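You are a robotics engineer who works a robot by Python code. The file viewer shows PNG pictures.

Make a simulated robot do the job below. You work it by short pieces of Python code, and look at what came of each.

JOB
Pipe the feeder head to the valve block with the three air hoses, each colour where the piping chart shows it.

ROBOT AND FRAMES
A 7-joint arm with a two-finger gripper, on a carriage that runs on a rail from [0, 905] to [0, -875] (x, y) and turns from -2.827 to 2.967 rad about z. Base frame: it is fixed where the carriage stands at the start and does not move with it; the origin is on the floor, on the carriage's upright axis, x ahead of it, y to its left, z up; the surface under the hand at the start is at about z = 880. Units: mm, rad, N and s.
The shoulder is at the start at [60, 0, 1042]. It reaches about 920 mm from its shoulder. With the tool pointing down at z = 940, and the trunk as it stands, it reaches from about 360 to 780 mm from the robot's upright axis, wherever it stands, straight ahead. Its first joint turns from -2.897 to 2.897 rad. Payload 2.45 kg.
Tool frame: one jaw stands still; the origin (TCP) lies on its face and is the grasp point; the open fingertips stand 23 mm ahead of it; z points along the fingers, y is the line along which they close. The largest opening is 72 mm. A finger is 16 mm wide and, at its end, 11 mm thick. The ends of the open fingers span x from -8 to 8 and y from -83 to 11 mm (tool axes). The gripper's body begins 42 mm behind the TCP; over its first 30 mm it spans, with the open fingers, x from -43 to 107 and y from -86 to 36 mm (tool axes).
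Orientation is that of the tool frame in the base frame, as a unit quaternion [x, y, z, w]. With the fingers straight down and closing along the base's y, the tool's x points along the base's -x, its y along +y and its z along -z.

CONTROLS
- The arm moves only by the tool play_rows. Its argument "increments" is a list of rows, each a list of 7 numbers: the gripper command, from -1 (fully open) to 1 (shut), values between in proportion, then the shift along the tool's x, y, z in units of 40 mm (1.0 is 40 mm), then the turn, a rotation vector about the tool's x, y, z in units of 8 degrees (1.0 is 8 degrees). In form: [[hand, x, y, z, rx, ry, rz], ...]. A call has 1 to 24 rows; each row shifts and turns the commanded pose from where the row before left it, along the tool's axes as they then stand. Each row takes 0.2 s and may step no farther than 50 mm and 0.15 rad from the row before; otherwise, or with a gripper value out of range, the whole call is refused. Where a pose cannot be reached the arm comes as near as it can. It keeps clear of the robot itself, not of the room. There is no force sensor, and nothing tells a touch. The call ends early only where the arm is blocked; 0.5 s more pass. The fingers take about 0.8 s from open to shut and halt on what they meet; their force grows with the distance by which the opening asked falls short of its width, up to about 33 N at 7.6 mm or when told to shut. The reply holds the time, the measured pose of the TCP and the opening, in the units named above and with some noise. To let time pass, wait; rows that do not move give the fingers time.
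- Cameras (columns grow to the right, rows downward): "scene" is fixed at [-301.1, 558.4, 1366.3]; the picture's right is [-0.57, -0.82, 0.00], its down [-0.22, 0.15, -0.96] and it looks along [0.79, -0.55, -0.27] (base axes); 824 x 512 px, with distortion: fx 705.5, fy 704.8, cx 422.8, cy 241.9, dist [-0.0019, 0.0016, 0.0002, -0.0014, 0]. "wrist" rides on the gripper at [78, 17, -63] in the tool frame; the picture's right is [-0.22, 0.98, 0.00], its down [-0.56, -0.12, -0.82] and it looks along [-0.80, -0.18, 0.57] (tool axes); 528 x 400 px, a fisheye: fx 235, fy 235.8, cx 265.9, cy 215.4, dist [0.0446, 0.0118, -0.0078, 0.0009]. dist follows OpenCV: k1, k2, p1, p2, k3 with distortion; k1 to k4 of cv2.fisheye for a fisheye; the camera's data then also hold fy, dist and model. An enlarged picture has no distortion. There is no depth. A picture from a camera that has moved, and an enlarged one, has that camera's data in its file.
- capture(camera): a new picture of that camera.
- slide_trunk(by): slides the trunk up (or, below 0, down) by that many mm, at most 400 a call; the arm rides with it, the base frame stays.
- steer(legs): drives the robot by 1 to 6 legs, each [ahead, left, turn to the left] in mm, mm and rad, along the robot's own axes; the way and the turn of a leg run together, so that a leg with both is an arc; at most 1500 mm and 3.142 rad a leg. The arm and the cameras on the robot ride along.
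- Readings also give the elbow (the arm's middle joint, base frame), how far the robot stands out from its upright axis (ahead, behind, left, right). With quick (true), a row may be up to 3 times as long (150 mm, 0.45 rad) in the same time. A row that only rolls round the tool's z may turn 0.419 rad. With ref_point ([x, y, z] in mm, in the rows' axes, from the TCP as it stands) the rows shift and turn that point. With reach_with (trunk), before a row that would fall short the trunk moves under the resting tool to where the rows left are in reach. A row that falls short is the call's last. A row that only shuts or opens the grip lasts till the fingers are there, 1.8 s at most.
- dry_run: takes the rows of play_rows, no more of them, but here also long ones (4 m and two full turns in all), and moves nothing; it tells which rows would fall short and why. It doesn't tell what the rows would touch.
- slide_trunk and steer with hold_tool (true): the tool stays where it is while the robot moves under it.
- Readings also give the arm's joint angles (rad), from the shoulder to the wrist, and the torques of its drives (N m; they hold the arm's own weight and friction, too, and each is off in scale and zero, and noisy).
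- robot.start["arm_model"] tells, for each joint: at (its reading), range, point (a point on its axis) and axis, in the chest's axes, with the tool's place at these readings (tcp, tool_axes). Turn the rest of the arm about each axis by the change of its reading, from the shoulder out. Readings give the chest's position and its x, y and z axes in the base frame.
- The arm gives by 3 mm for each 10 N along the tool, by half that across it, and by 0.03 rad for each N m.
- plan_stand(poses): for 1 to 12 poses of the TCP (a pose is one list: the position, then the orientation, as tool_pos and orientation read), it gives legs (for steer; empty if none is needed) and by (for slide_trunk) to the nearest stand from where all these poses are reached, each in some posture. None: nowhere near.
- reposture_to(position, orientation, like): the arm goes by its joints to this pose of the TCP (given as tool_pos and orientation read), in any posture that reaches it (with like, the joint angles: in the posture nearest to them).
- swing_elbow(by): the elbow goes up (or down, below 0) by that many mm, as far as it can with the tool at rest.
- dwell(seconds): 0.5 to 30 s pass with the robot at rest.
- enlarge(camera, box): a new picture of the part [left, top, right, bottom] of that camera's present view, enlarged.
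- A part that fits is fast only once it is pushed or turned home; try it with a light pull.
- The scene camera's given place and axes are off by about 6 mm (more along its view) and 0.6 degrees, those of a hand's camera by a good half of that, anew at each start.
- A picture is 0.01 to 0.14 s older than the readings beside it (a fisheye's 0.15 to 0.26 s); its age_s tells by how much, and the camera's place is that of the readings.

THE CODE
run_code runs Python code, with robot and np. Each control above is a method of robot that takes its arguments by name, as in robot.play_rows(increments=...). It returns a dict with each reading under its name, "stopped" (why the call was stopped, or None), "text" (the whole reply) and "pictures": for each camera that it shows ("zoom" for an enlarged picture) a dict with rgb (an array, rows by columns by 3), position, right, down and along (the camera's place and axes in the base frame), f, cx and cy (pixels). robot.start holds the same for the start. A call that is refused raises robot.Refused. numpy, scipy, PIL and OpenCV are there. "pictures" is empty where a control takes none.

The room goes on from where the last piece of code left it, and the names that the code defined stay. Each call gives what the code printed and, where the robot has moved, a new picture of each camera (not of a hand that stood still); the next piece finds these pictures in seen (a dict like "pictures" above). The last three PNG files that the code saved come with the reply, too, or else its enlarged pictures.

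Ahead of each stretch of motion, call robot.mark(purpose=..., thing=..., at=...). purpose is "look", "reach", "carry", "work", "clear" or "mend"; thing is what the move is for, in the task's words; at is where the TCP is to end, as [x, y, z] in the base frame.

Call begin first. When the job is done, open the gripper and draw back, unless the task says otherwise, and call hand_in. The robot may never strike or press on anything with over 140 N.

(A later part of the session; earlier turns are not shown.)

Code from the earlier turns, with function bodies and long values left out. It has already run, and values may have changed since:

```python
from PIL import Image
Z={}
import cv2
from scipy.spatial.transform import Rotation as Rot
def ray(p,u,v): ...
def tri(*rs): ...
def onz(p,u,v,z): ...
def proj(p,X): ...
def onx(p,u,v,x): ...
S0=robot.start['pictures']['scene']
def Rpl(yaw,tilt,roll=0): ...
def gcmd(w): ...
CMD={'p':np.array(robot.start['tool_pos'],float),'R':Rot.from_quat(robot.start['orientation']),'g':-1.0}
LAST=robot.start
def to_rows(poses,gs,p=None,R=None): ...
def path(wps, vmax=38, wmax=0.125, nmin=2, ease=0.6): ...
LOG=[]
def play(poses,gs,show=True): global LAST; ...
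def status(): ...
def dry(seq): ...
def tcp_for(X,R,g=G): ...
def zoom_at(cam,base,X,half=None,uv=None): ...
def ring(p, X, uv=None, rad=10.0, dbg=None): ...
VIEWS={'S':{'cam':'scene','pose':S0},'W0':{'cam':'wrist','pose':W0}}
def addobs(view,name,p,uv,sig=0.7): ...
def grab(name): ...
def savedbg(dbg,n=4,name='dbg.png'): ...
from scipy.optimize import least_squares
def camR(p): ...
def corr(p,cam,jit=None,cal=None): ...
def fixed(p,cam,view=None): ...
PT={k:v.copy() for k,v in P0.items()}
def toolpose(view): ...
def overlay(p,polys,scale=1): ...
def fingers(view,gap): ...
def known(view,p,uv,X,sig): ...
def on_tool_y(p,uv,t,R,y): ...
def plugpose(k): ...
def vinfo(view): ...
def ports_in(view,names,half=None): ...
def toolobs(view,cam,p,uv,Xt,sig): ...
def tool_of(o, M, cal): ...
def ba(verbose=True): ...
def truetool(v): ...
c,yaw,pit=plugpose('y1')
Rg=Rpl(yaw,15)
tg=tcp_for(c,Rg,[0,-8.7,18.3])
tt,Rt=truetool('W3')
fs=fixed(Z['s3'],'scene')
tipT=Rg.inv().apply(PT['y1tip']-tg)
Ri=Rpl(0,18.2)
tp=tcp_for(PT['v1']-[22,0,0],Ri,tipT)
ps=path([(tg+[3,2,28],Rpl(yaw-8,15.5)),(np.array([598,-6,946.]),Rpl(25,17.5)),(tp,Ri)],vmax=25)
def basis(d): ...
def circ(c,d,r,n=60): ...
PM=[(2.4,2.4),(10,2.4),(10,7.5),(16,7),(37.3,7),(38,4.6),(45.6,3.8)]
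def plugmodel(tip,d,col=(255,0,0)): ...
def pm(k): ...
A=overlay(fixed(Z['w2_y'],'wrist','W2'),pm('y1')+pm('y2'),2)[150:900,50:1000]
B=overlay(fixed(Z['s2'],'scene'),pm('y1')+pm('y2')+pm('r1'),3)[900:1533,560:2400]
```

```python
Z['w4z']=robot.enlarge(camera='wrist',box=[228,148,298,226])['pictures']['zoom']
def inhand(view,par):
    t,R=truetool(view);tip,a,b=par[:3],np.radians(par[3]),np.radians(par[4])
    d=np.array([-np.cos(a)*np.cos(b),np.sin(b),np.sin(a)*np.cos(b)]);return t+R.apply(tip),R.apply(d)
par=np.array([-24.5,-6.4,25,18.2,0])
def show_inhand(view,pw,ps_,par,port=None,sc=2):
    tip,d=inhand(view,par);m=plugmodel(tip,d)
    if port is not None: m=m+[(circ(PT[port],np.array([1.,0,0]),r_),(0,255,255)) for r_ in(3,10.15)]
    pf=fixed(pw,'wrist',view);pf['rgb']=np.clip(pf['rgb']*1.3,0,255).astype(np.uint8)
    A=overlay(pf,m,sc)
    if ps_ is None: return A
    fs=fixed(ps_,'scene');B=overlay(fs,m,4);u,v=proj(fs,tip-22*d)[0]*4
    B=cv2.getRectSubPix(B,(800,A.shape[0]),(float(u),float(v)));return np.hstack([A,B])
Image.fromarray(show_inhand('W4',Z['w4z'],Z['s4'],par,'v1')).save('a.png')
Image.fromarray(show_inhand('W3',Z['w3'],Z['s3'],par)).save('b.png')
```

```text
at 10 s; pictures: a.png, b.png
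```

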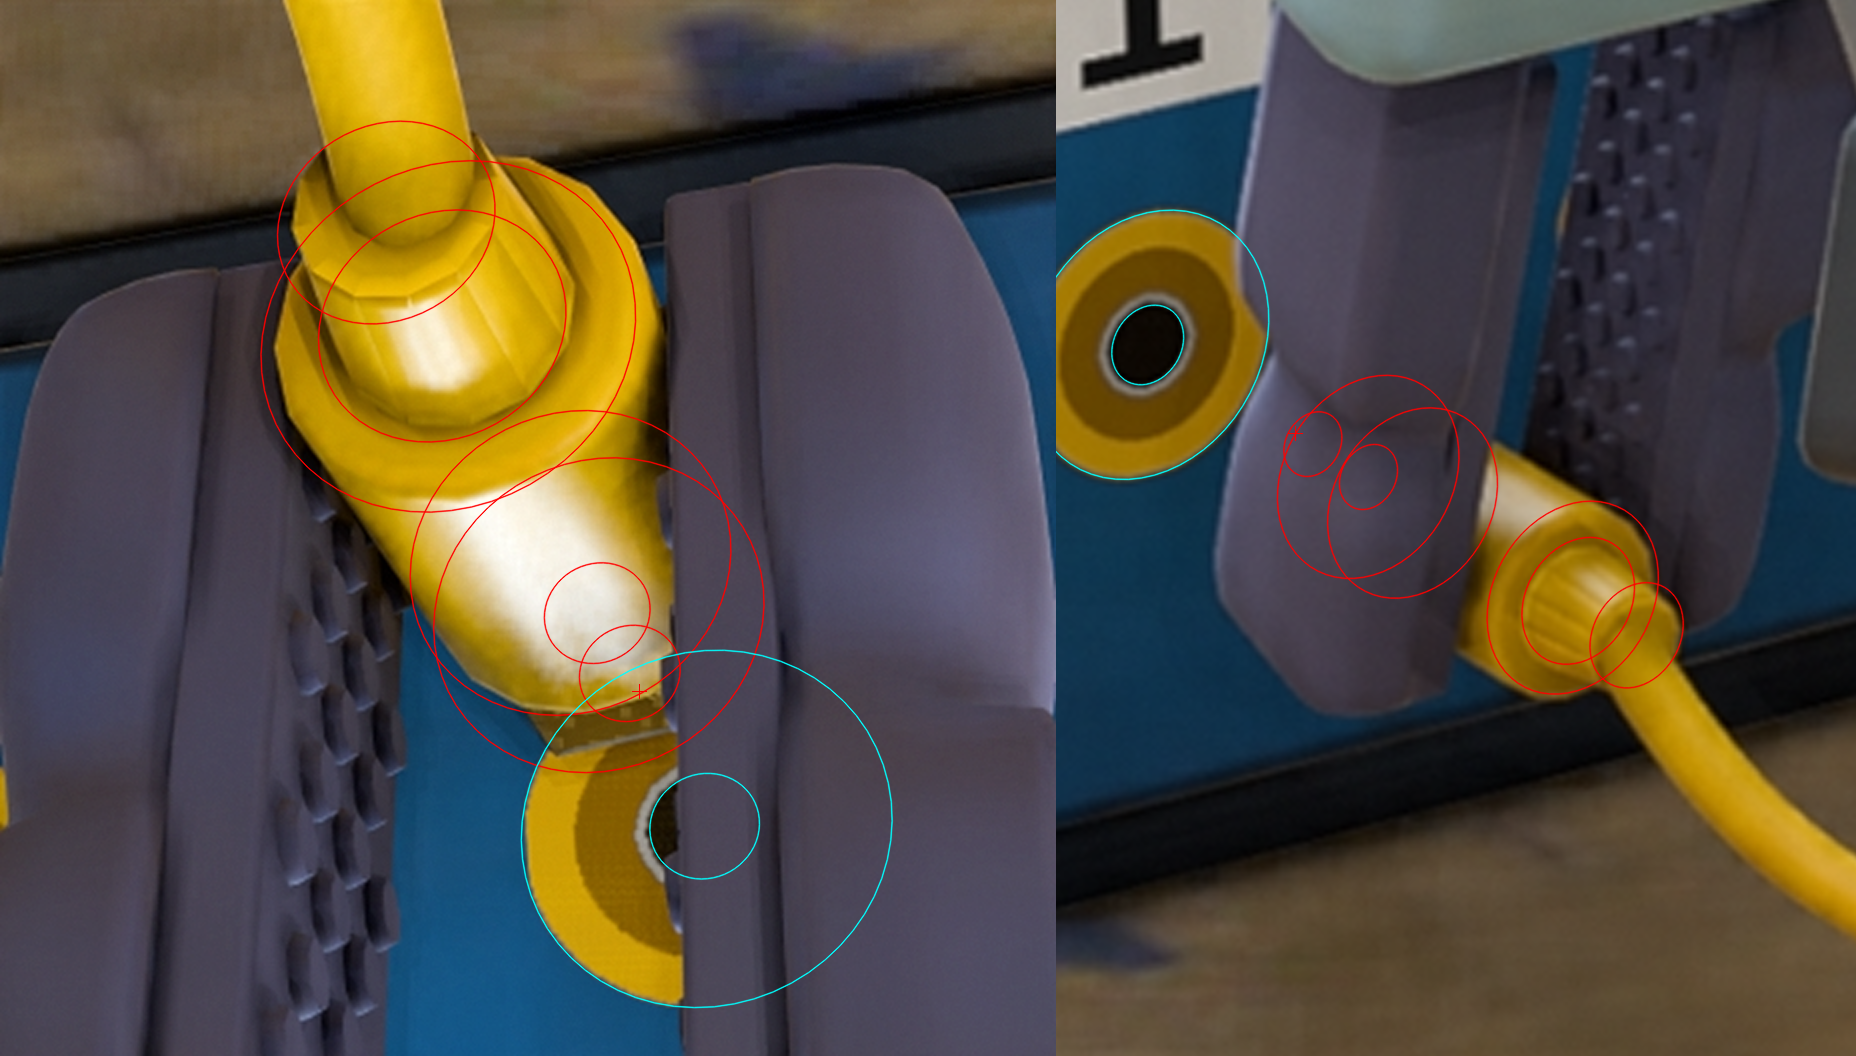

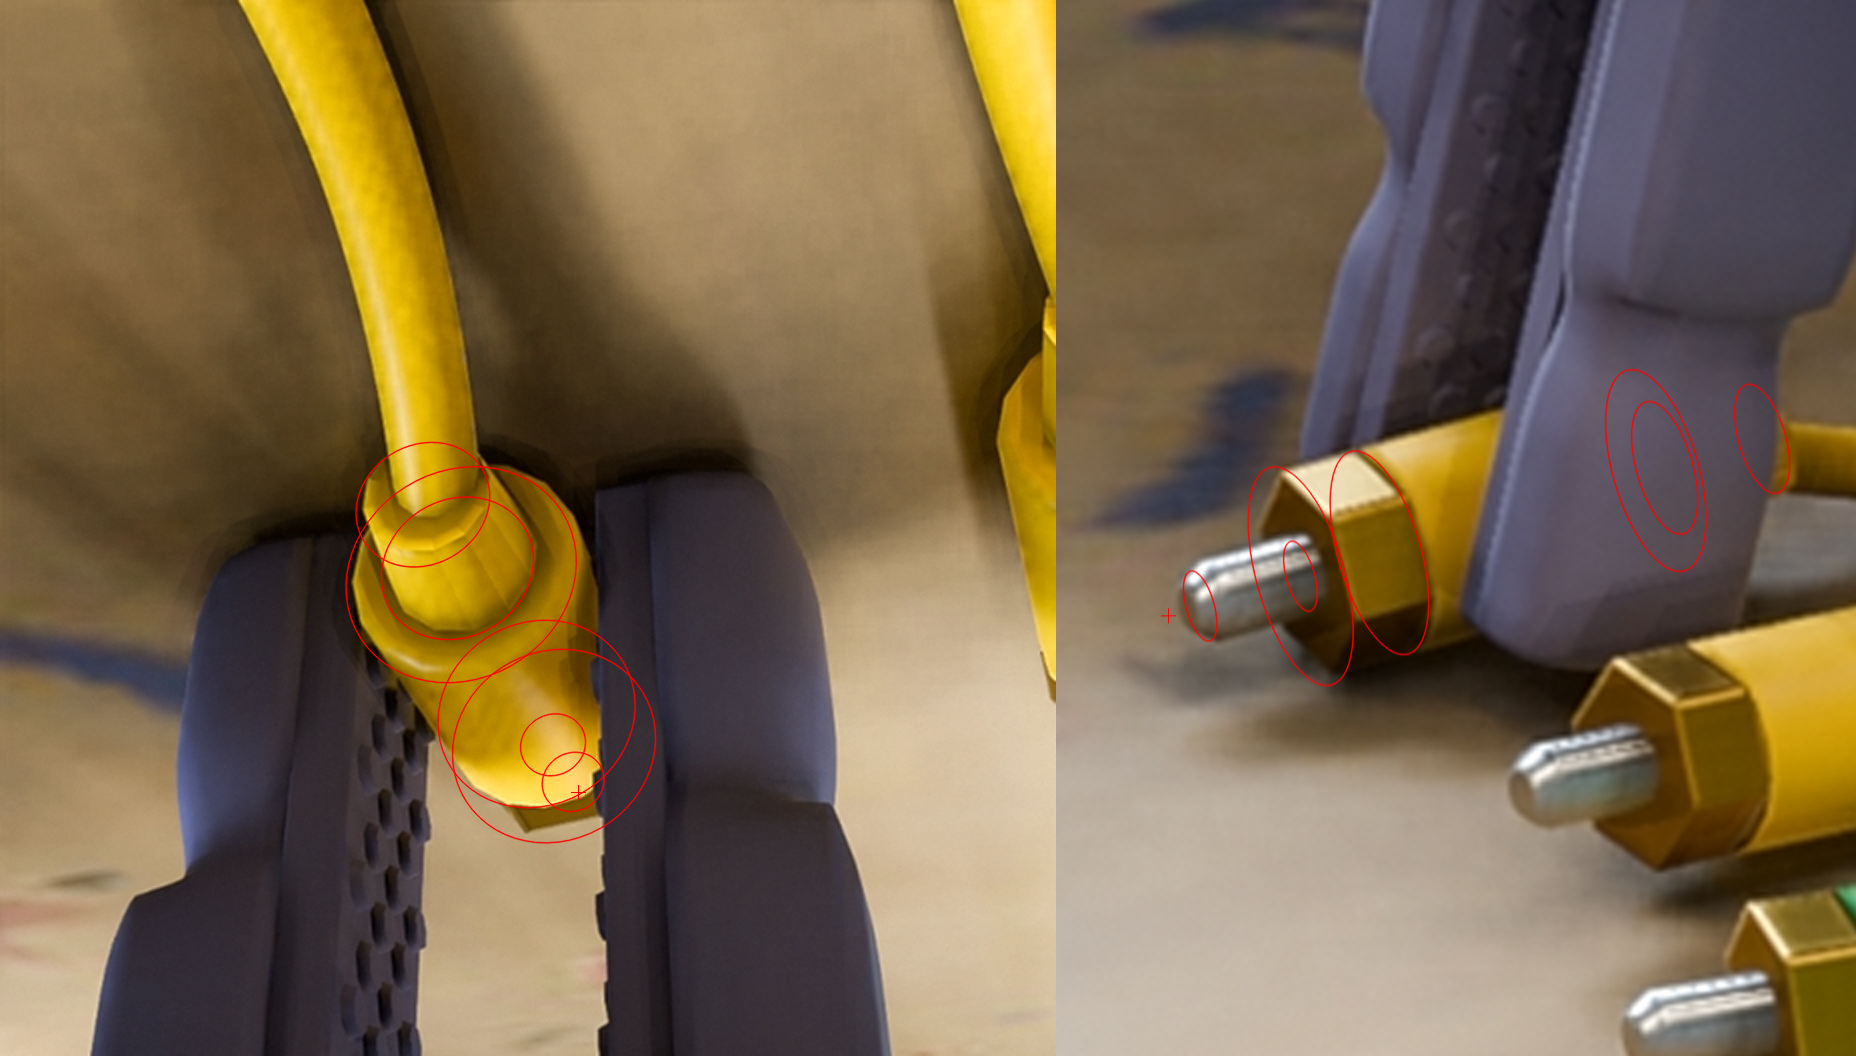

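```python
def edge_res(o,dr,tip,d,kind,s=None,r=7):
    if kind=='side':
        n=np.cross(dr,d);n/=np.linalg.norm(n);return abs((tip-o)@n)-r
    c=tip-s*d;X=o+dr*((c-o)@d)/(dr@d);return np.linalg.norm(X-c)-r
def fit_inhand(view,pw,pts,scene_tip=None,par0=None,gap=12.6,sc=2,pit_prior=None):
    pf=fixed(pw,'wrist',view);R_={k:[ray(pf,(u+.5)/sc-.5,(v+.5)/sc-.5) for u,v in q] for k,q in pts.items()}
    def res(x):
        tip,d=inhand(view,x[:5]);r=[]
        for k,q in R_.items():
            for o,dr in q:
                r.append({'side':lambda:edge_res(o,dr,tip,d,'side',r=x[5]),'front':lambda:edge_res(o,dr,tip,d,'c',16,x[5]),'back':lambda:edge_res(o,dr,tip,d,'c',37.3,x[5]),
                 'junc':lambda:edge_res(o,dr,tip,d,'c',38,x[6]),'boot':lambda:edge_res(o,dr,tip,d,'c',46,x[7])}[k]()/0.12)
        r+=[(x[5]-6.95)/0.05,(x[6]-4.6)/0.2,(x[7]-3.5)/0.2,x[4]/0.7,(x[1]+gap/2)/1.0]
        if pit_prior is not None: r.append((x[3]-pit_prior)/1.5)
        for v,p,uv,s in scene_tip or []:
            t2,d2=inhand(v,x[:5]);o,dr=ray(fixed(p,'scene'),*uv);r+=list(np.cross(t2-s*d2-o,dr)/0.6)
        return np.array(r)
    s=least_squares(res,np.r_[par0,6.95,4.6,3.5],loss='soft_l1');sd=np.sqrt(np.diag(np.linalg.inv(s.jac.T@s.jac)))
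    print('fit',np.round(s.x,2).tolist(),'sd',np.round(sd,2).tolist(),'cost',round(s.cost,1));return s.x[:5]
pts={'side':[(290,412),(350,500),(400,575),(450,650),(645,275),(660,328)],'front':[(475,682),(535,712),(600,712),(660,695)],'back':[(530,158),(590,188),(630,238),(279,335),(298,275)],
'boot':[(293,226),(310,270),(355,296),(410,297),(460,272)],'junc':[(335,378),(365,410),(410,425),(465,425),(520,400),(560,348)]}
pa=fit_inhand('W4',Z['w4z'],pts,None,par)
par=fit_inhand('W4',Z['w4z'],pts,[('W3',Z['s3'],(222,329),0)],par,pit_prior=18.2)
Image.fromarray(show_inhand('W4',Z['w4z'],Z['s4'],par,'v1')).save('a.png')
for q in (pa,par):
    tip,d=inhand('W4',q);print('tip-port',tip-PT['v1'],'dir',np.round(d,3).tolist())
```

```text
fit [-25.41, -5.65, 24.87, 16.49, 0.61, 6.94, 4.55, 3.72] sd [0.76, 0.24, 0.59, 0.47, 0.31, 0.05, 0.11, 0.12] cost 10.1
fit [-23.94, -5.37, 23.75, 17.07, 0.44, 6.85, 4.45, 3.64] sd [0.56, 0.2, 0.45, 0.41, 0.31, 0.06, 0.11, 0.11] cost 12.1
tip-port [-20.7   1.2   0.7] dir [1.0, 0.014, 0.028]
tip-port [-22.4   1.5   1.3] dir [1.0, 0.011, 0.018]
at 10 s; pictures: a.png
```

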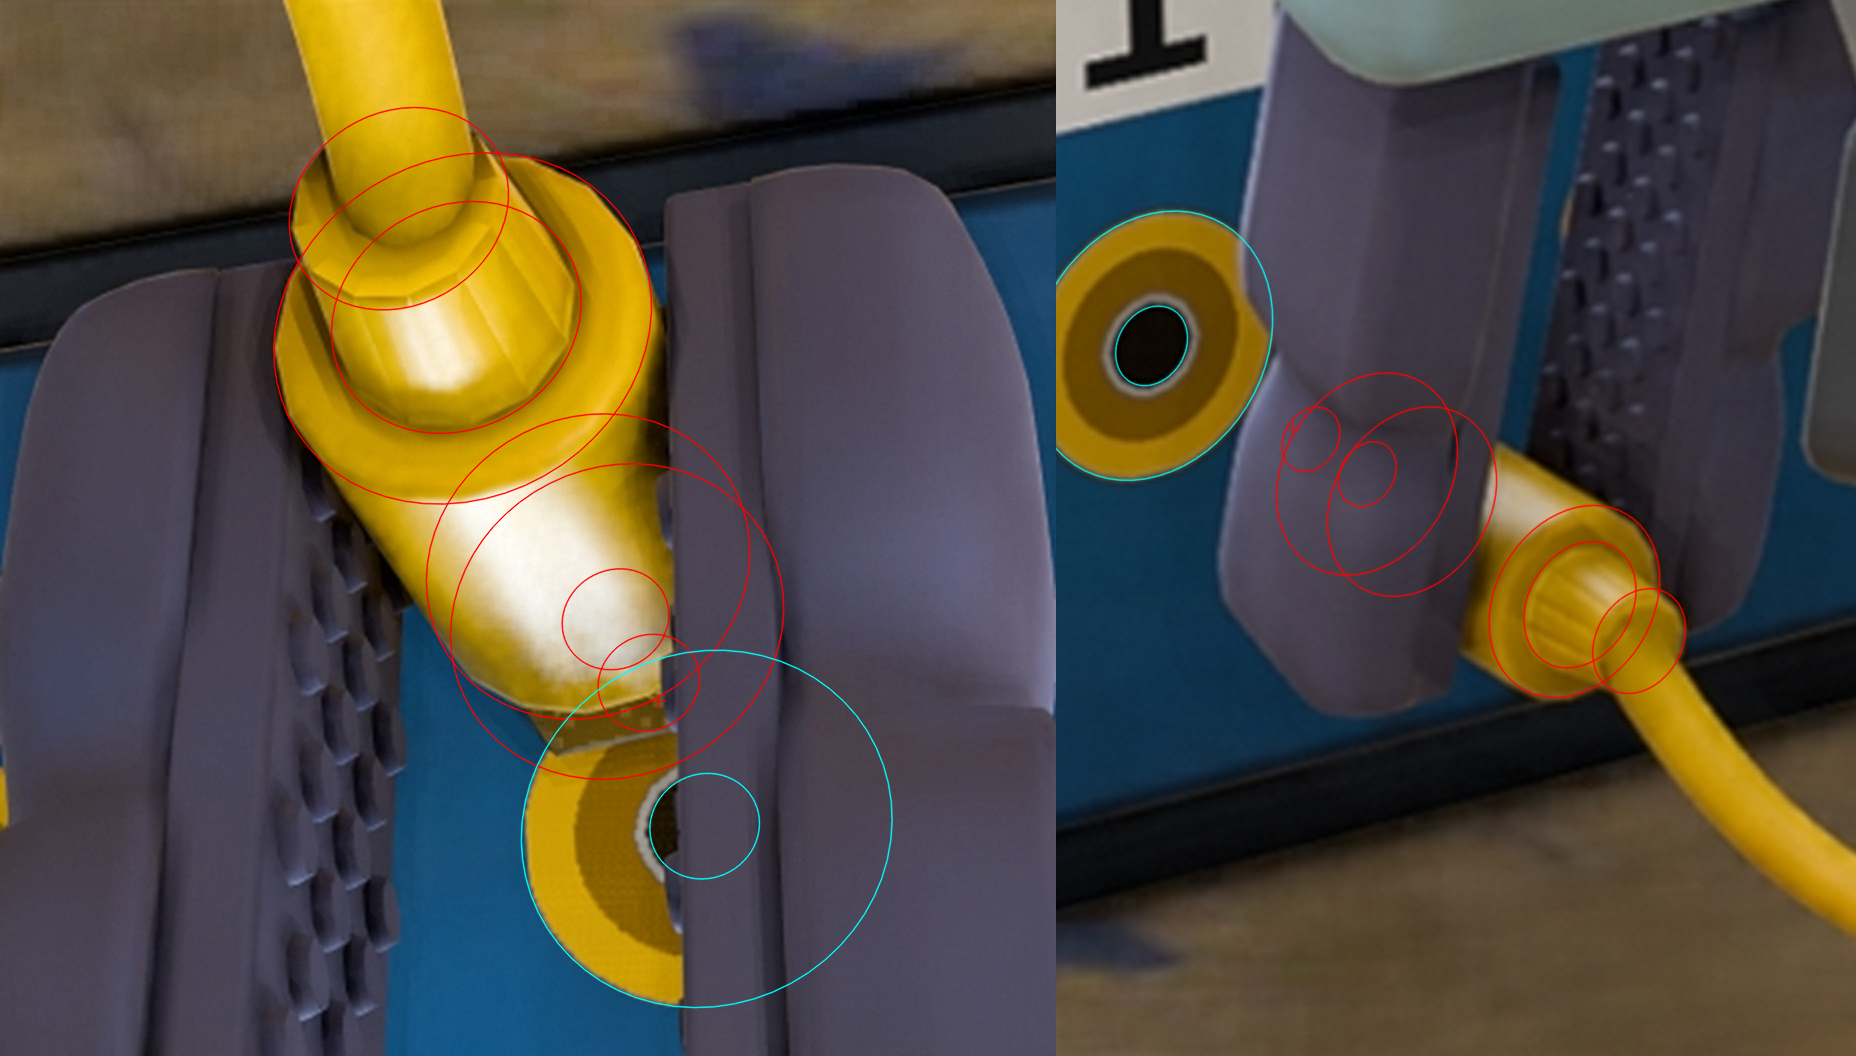

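```python
def aim(view,par,port,ahead,rot=1.0):
    tip,d=inhand(view,par);p,R=VIEWS[view]['cmd']
    ax=np.cross(d,[1.,0,0]);dR=Rot.from_rotvec(ax*rot)
    tgt=PT[port]+[ahead,0,0]
    return tgt+dR.apply(p-tip),dR*R
par=0.35*pa+0.65*par
tp,Rp=aim('W4',par,'v1',-3,0.8);print(tp,Rp.as_euler('ZYX',degrees=True))
ps=path([(tp-[9,0,0],Rp),(tp,Rp)],vmax=7)
r=play(ps,1.0)
def look(name,ports,sX):
    p=grab(name);dbg=ports_in(name,ports);ba(False)
    Z[name+'z']=robot.enlarge(camera='wrist',box=[228,148,298,226])['pictures']['zoom']
    u,v=proj(fixed(S0,'scene'),sX)[0];l=int(u-69);t=int(v-43)
    Z[name+'s']=robot.enlarge(camera='scene',box=[l,t,l+138,t+86])['pictures']['zoom']
look('W5',['v3','v4','BLOW'],PT['v1'])
Image.fromarray(show_inhand('W5',Z['W5z'],Z['W5s'],par,'v1')).save('a.png')
tip,d=inhand('W5',par);print('tip-port',tip-PT['v1'],'dir',np.round(d,3).tolist())
```

```text
[650.6   0.1 940.8] [ 179.4   17.2 -180. ]
t 10.8 pos [650.3, 0.4, 941.8] err [-0.3  0.3  1. ] roterr mrad [-2.7 -2.9  1.2] gap 12.6 
 q [-0.169, 0.71, -0.246, 1.705, 0.216, 0.531, -0.417] tq [-0.05, -20.46, -2.56, -8.07, -0.16, -0.18, 0.04] elbow [352.7, 38.0, 1325.0] chest [0.9, 0.9, 1042.8]
W5 cam in tool [ 79.   17.3 -61.2] [-799.2 -176.   574.6] [-216.3  976.3   -1.8]
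v3 off mm [-1.43, -1.01] 10.16 72
v4 off mm [-2.26, -1.24] 10.17 72
BLOW off mm [1.96, 0.28] 10.13 72
cost 36.9 n 76 scene [-2.  -5.6 -0.9 -1.8 -8.4  0.4] wrist [ -3.9  -0.4 -10.8   2.3  -2.   -1.4] sd [0.4 0.4 0.5 1.9 2.6 2. ]
bad []
BLOW [684.4 125.3 972.1] [0.8 0.7 0.6]
LIFT [684.2 344.6 972.1] [1.3 1.  0.6]
v1 [684.4  -4.4 925.1] [0.6 0.5 0.6]
v5 [ 684.4 -184.2  925.1] [0.7 0.6 0.6]
W4 [-0.2 -0.   0.8 -0.   2.9 -2.1] true tool - cmd [0.3 1.1 0.2] [-1.9  1.9  2.9]
W5 [ 0.1  0.3  1.  -1.2  1.7 -2.7] true tool - cmd [ 0.4  0.4 -0.7] [-4.  -3.9  5.6]
tip-port [-2.9 -0.8 -0.7] dir [1.0, 0.005, 0.01]
at 11 s; pictures: scene, wrist, a.png
```

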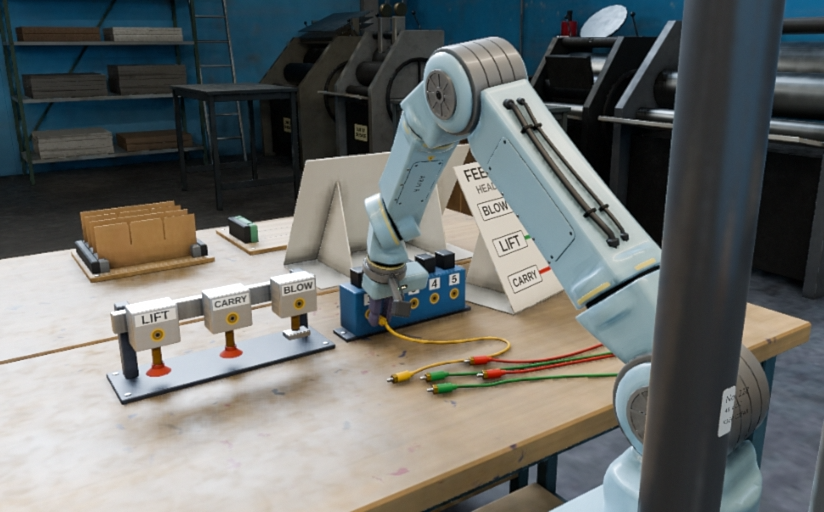

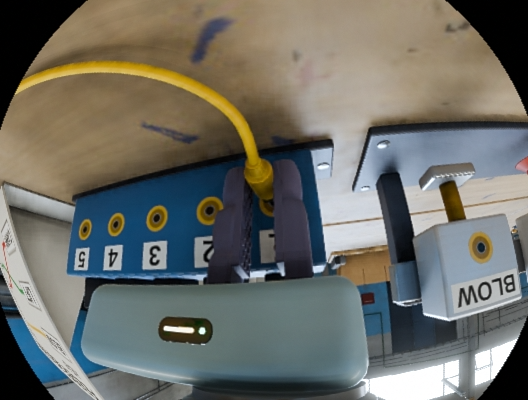

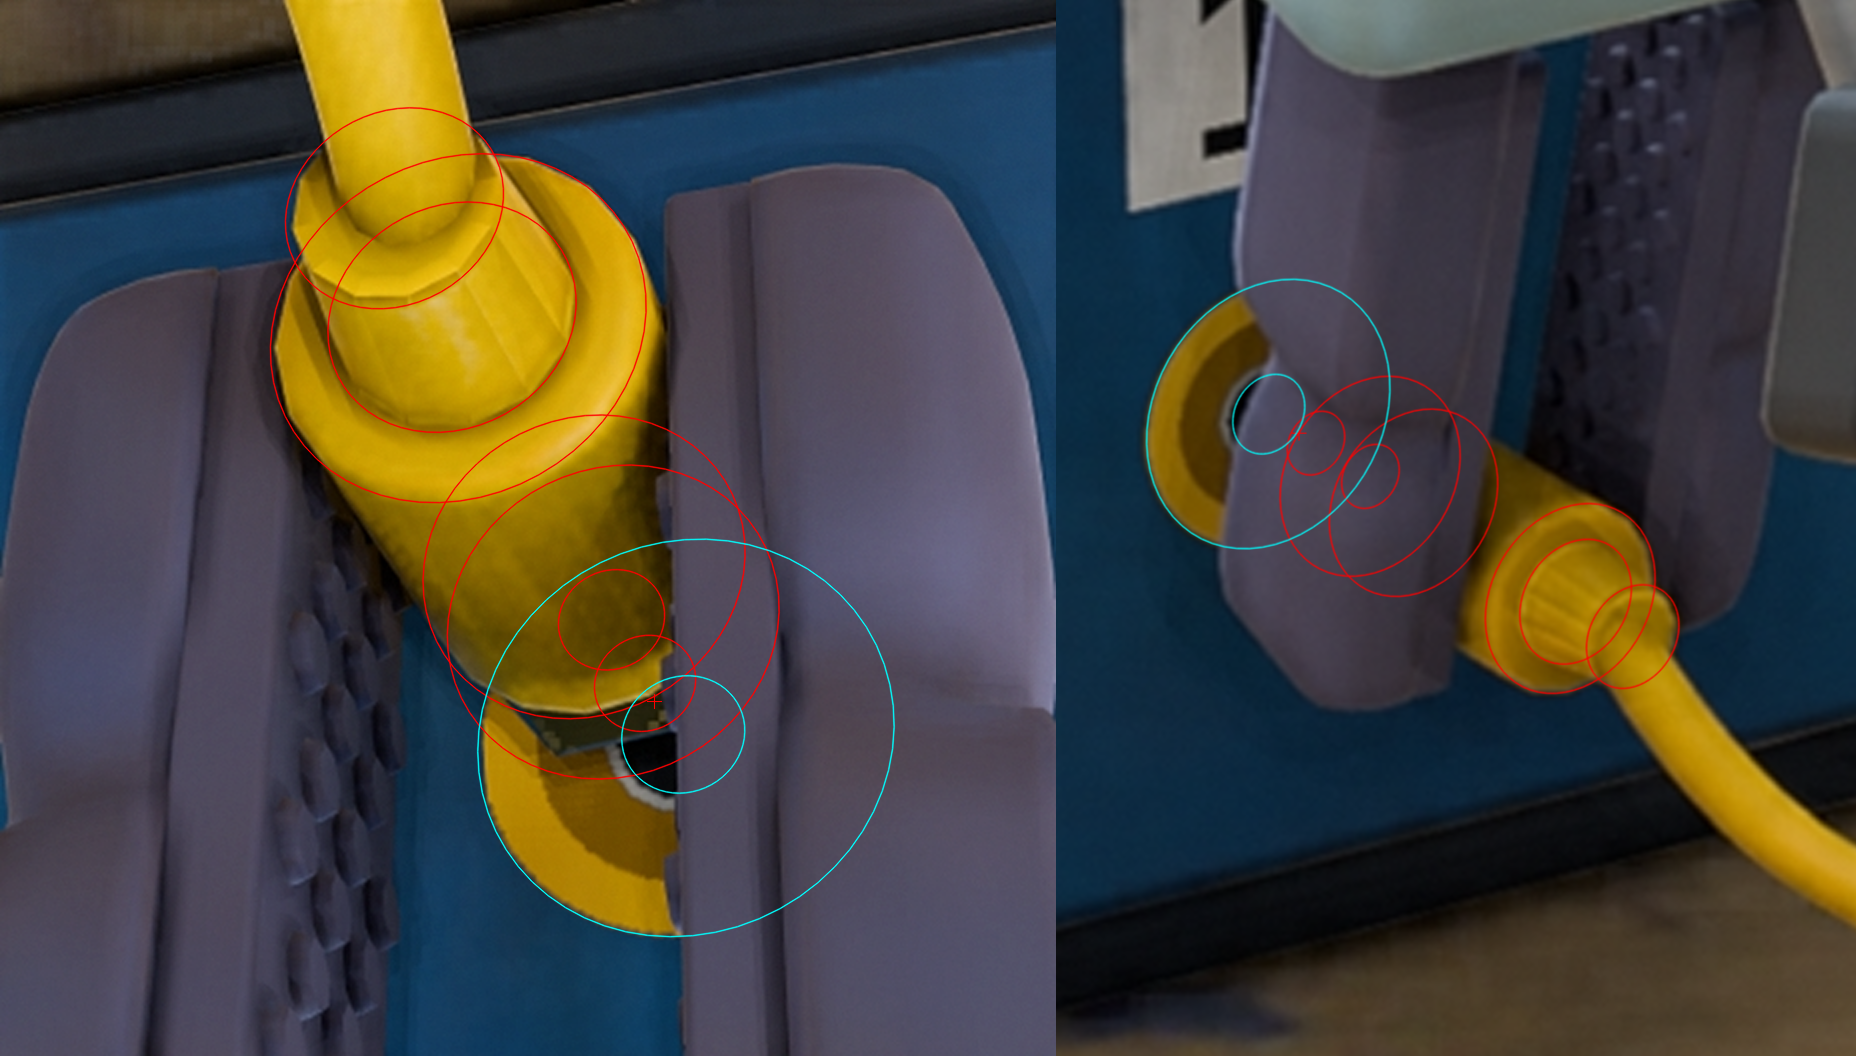

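```python
tp,Rp=aim('W5',par,'v1',0,0.0);tp=tp-[0,0.15,0];print(tp)
robot.mark(purpose='work',thing='yellow hose, plug into valve 1',at=(tp+[10,0,0]).tolist())
r=play([(tp+[x,0,0],Rp) for x in (-1,1.5,4)],1.0)
look('W6',['v3','v4','BLOW'],PT['v1'])
Image.fromarray(show_inhand('W6',Z['W6z'],Z['W6s'],par,'v1')).save('a.png')
tip,d=inhand('W6',par);print('tip-port',tip-PT['v1'],'dir',np.round(d,3).tolist())
```

```text
[653.5   0.7 941.5]
t 11.7 pos [655.2, 0.7, 943.7] err [-2.3  0.   2.2] roterr mrad [-0.7 -0.6  1.5] gap 12.6 
 q [-0.171, 0.721, -0.25, 1.682, 0.209, 0.55, -0.415] tq [-0.06, -20.09, -3.15, -8.75, -0.25, -0.41, 0.01] elbow [349.5, 41.2, 1325.6] chest [0.8, 0.9, 1042.8]
W6 cam in tool [ 77.8  18.9 -60.6] [-799.5 -178.5  573.5] [-217.1  976.2    1.2]
v3 off mm [0.61, 0.47] 10.06 72
v4 off mm [0.41, 0.45] 10.08 72
BLOW off mm [0.18, 1.18] 9.92 72
cost 38.4 n 79 scene [-1.9 -5.6 -1.4 -1.7 -8.5  0.6] wrist [ -4.   -0.4 -10.8   2.1  -1.2  -1.6] sd [0.4 0.4 0.5 1.8 2.5 1.8]
bad []
BLOW [684.5 125.4 972.2] [0.7 0.6 0.6]
LIFT [684.4 344.8 972.2] [1.2 0.9 0.6]
v1 [684.6  -4.3 925.2] [0.6 0.5 0.5]
v5 [ 684.5 -184.1  925.2] [0.7 0.5 0.5]
W5 [ 0.3  0.4  1.  -1.4  1.3 -2.3] true tool - cmd [ 0.5  0.5 -0.6] [-3.7 -4.1  5. ]
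W6 [-0.6 -0.3 -0.1  0.7  1.6 -1.4] true tool - cmd [-1.7  1.  -0.1] [-3.2 -0.8  3.7]
tip-port [1.7 0.3 0.4] dir [1.0, 0.003, 0.007]
at 12 s; pictures: scene, wrist, a.png
```

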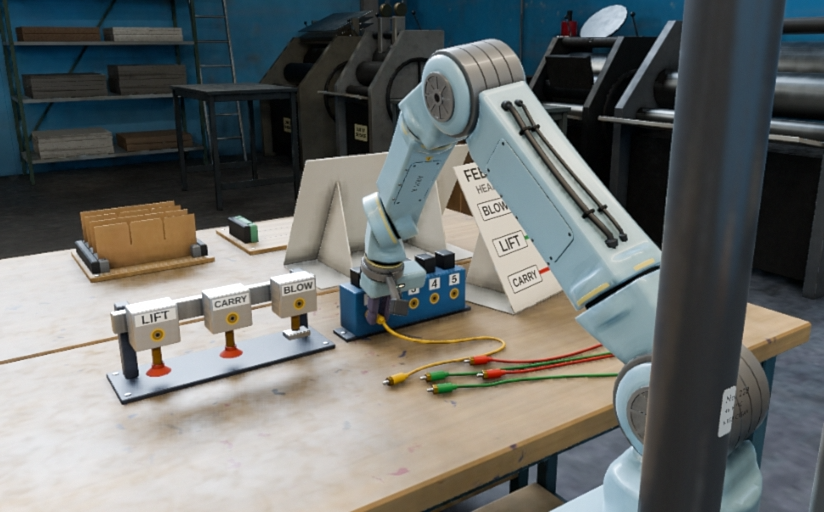

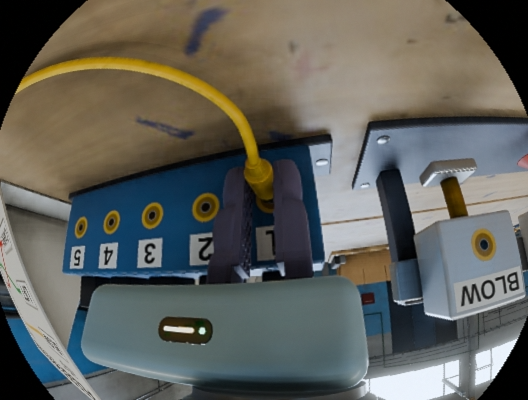

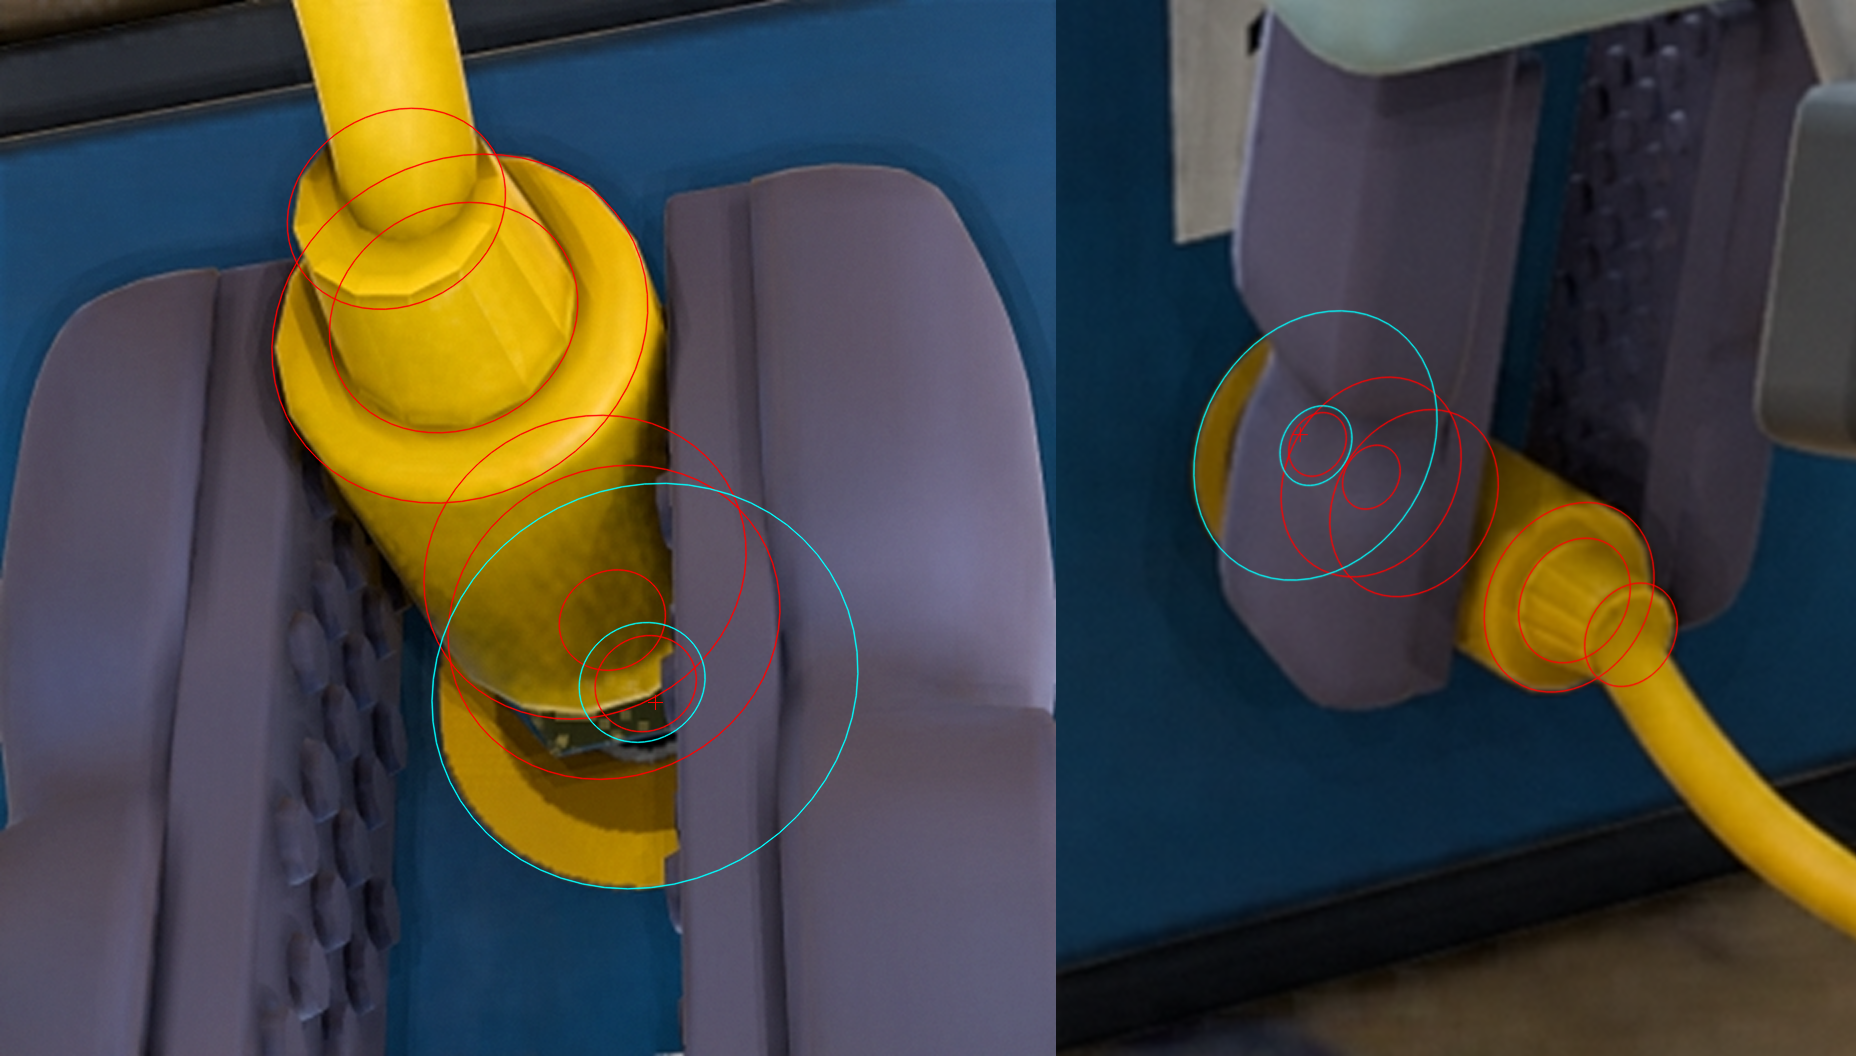

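```python
AM=robot.start['arm_model']
def fk(q):
    T=np.eye(4);pts=[];axs=[]
    for i in range(7):
        a=np.array(AM['axis'][i],float);a/=np.linalg.norm(a);p=np.array(AM['point'][i],float)
        pts.append(T[:3,:3]@p+T[:3,3]);axs.append(T[:3,:3]@a)
        Rm=Rot.from_rotvec(a*(q[i]-AM['at'][i])).as_matrix();S=np.eye(4);S[:3,:3]=Rm;S[:3,3]=p-Rm@p;T=T@S
    return T[:3,:3]@np.array(AM['tcp'])+T[:3,3],np.array(pts),np.array(axs)
def force(r,ref):
    t,P_,A_=fk(r['joint angles']);t=t+[24,0,-17];J=np.cross(A_,(t-P_)/1000)
    dt=np.array(r['joint torques'])-np.array(ref['joint torques']);w=np.array([1,1,1,1,3,3,3.])
    return np.linalg.lstsq(J*w[:,None],dt*w,rcond=None)[0]
REF=LOG[-2][2];print('force now',force(LAST,REF))
r=play([(tp+[x,0,0],Rp) for x in (6,8,10,11)],1.0);print('force',force(LAST,REF))
look('W7',['v3','v4','BLOW'],PT['v1'])
Image.fromarray(show_inhand('W7',Z['W7z'],Z['W7s'],par,'v1')).save('a.png')
tip,d=inhand('W7',par);print('tip-port',tip-PT['v1'],'dir',np.round(d,3).tolist())
```

```text
force now [ 1.9 -0.5 -0.8]
t 12.8 pos [659.8, 1.3, 942.2] err [-4.7  0.6  0.7] roterr mrad [1.3 3.3 1.8] gap 12.6 
 q [-0.169, 0.731, -0.251, 1.658, 0.202, 0.572, -0.417] tq [0.02, -20.52, -3.79, -12.29, -0.17, -1.77, 0.05] elbow [354.0, 40.2, 1317.8] chest [-1.3, -0.2, 1042.6]
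force [11.2 -1.1 -1.7]
W7 cam in tool [ 76.9  18.9 -61.7] [-799.1 -180.5  573.3] [-219.   975.8    2.1]
v3 off mm [1.29, 0.14] 10.03 72
v4 off mm [1.39, 0.07] 10.04 72
BLOW off mm [-0.16, 0.55] 9.9 72
cost 39.9 n 82 scene [-1.8 -5.5 -2.  -1.6 -8.7  0.7] wrist [ -4.1  -0.4 -10.8   2.   -0.7  -1.9] sd [0.4 0.4 0.5 1.8 2.4 1.7]
bad []
BLOW [684.7 125.6 972.2] [0.7 0.6 0.5]
LIFT [684.5 345.1 972.2] [1.2 0.9 0.5]
v1 [684.8  -4.2 925.2] [0.5 0.5 0.5]
v5 [ 684.8 -184.1  925.2] [0.6 0.5 0.5]
W6 [-0.4 -0.3  0.1  0.6  1.4 -1.1] true tool - cmd [-1.5  1.1 -0.1] [-3.  -0.8  3.4]
W7 [-0.8 -0.2 -0.4  0.3  0.9 -1.4] true tool - cmd [-3.9  1.2  0. ] [-1.8  2.9  1.2]
tip-port [6.2 0.3 0.4] dir [1.0, 0.0, 0.003]
at 14 s; pictures: scene, wrist, a.png
```

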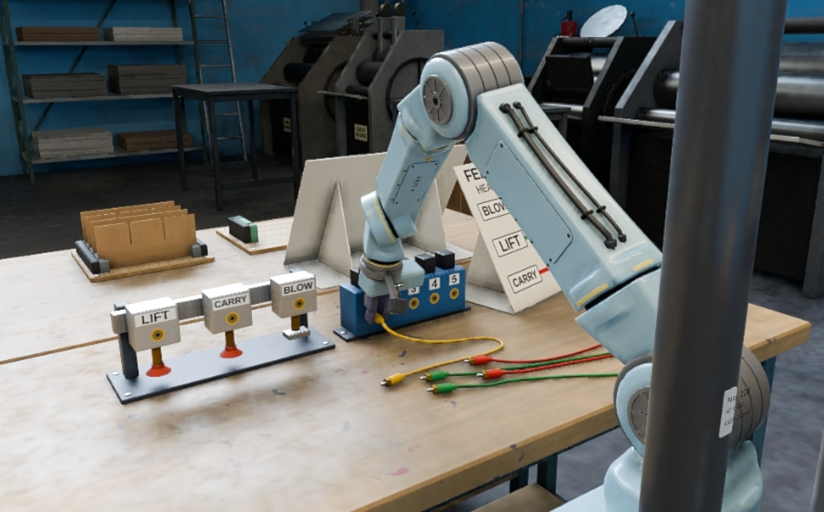

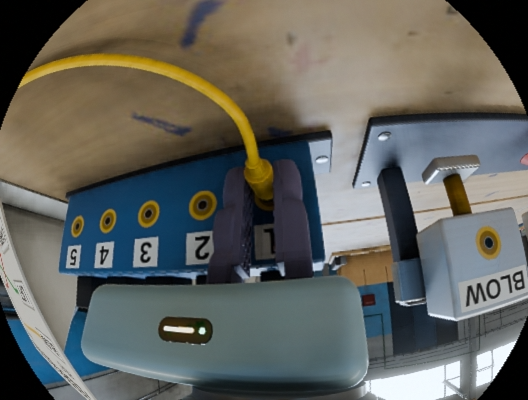

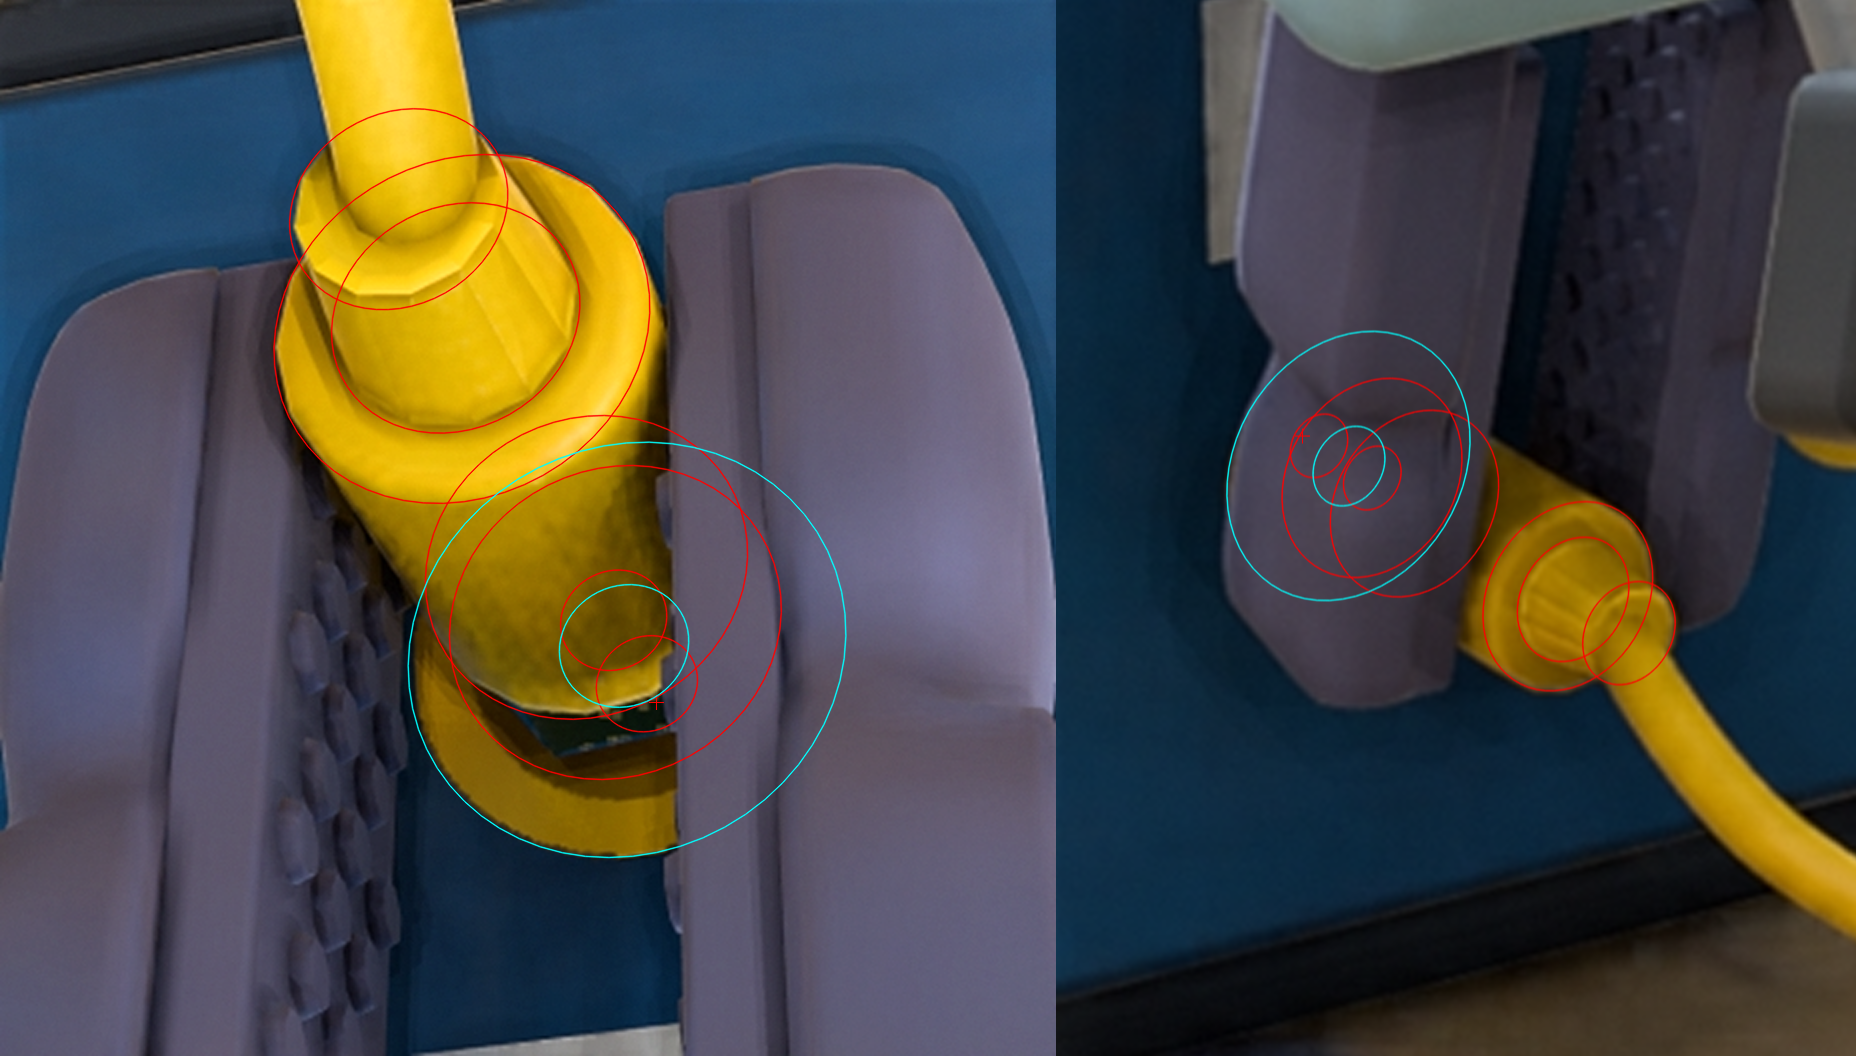

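```python
r=play([(tp+[x,0,0],Rp) for x in (13,15,17)],1.0);print('force',force(LAST,REF))
look('W8',['v3','v4','BLOW'],PT['v1'])
Image.fromarray(show_inhand('W8',Z['W8z'],Z['W8s'],par,'v1')).save('a.png')
tip,d=inhand('W8',par);print('tip-port',tip-PT['v1'],'dir',np.round(d,3).tolist())
```

```text
t 15.2 pos [664.3, 0.9, 942.3] err [-6.2  0.2  0.8] roterr mrad [-0.7  7.3  1.5] gap 12.6 
 q [-0.171, 0.742, -0.255, 1.637, 0.195, 0.588, -0.415] tq [-0.49, -21.48, -3.55, -15.05, 0.02, -2.65, 0.04] elbow [361.5, 41.5, 1315.7] chest [-1.7, -0.2, 1042.6]
force [17.5 -0.3 -1.2]
W8 cam in tool [ 77.9  18.6 -63.2] [-799.7 -180.3  572.8] [-219.2  975.7    0.8]
v3 off mm [-0.81, 1.31] 10.14 72
v4 off mm [-1.47, 1.47] 10.16 72
BLOW off mm [0.63, 2.36] 10.0 72
cost 42.0 n 85 scene [-1.9 -5.4 -1.9 -1.4 -8.6  1. ] wrist [ -4.2  -0.5 -10.8   1.9  -0.3  -2. ] sd [0.4 0.4 0.5 1.8 2.4 1.6]
bad []
BLOW [684.6 125.6 972.4] [0.7 0.6 0.5]
LIFT [684.5 345.1 972.4] [1.2 0.9 0.5]
v1 [684.8  -4.2 925.4] [0.5 0.5 0.5]
v5 [ 684.7 -184.   925.4] [0.6 0.5 0.5]
W7 [-0.8 -0.  -0.6 -0.1  0.5 -1. ] true tool - cmd [-4.   1.2  0.2] [-1.7  2.5  0.7]
W8 [-0.2 -0.8  0.6  1.7  2.5 -1.1] true tool - cmd [-6.   1.2  0.3] [-1.6  7.   2.4]
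tip-port [10.1  0.4  0.4] dir [1.0, 0.001, -0.001]
at 15 s; pictures: scene, wrist, a.png
```

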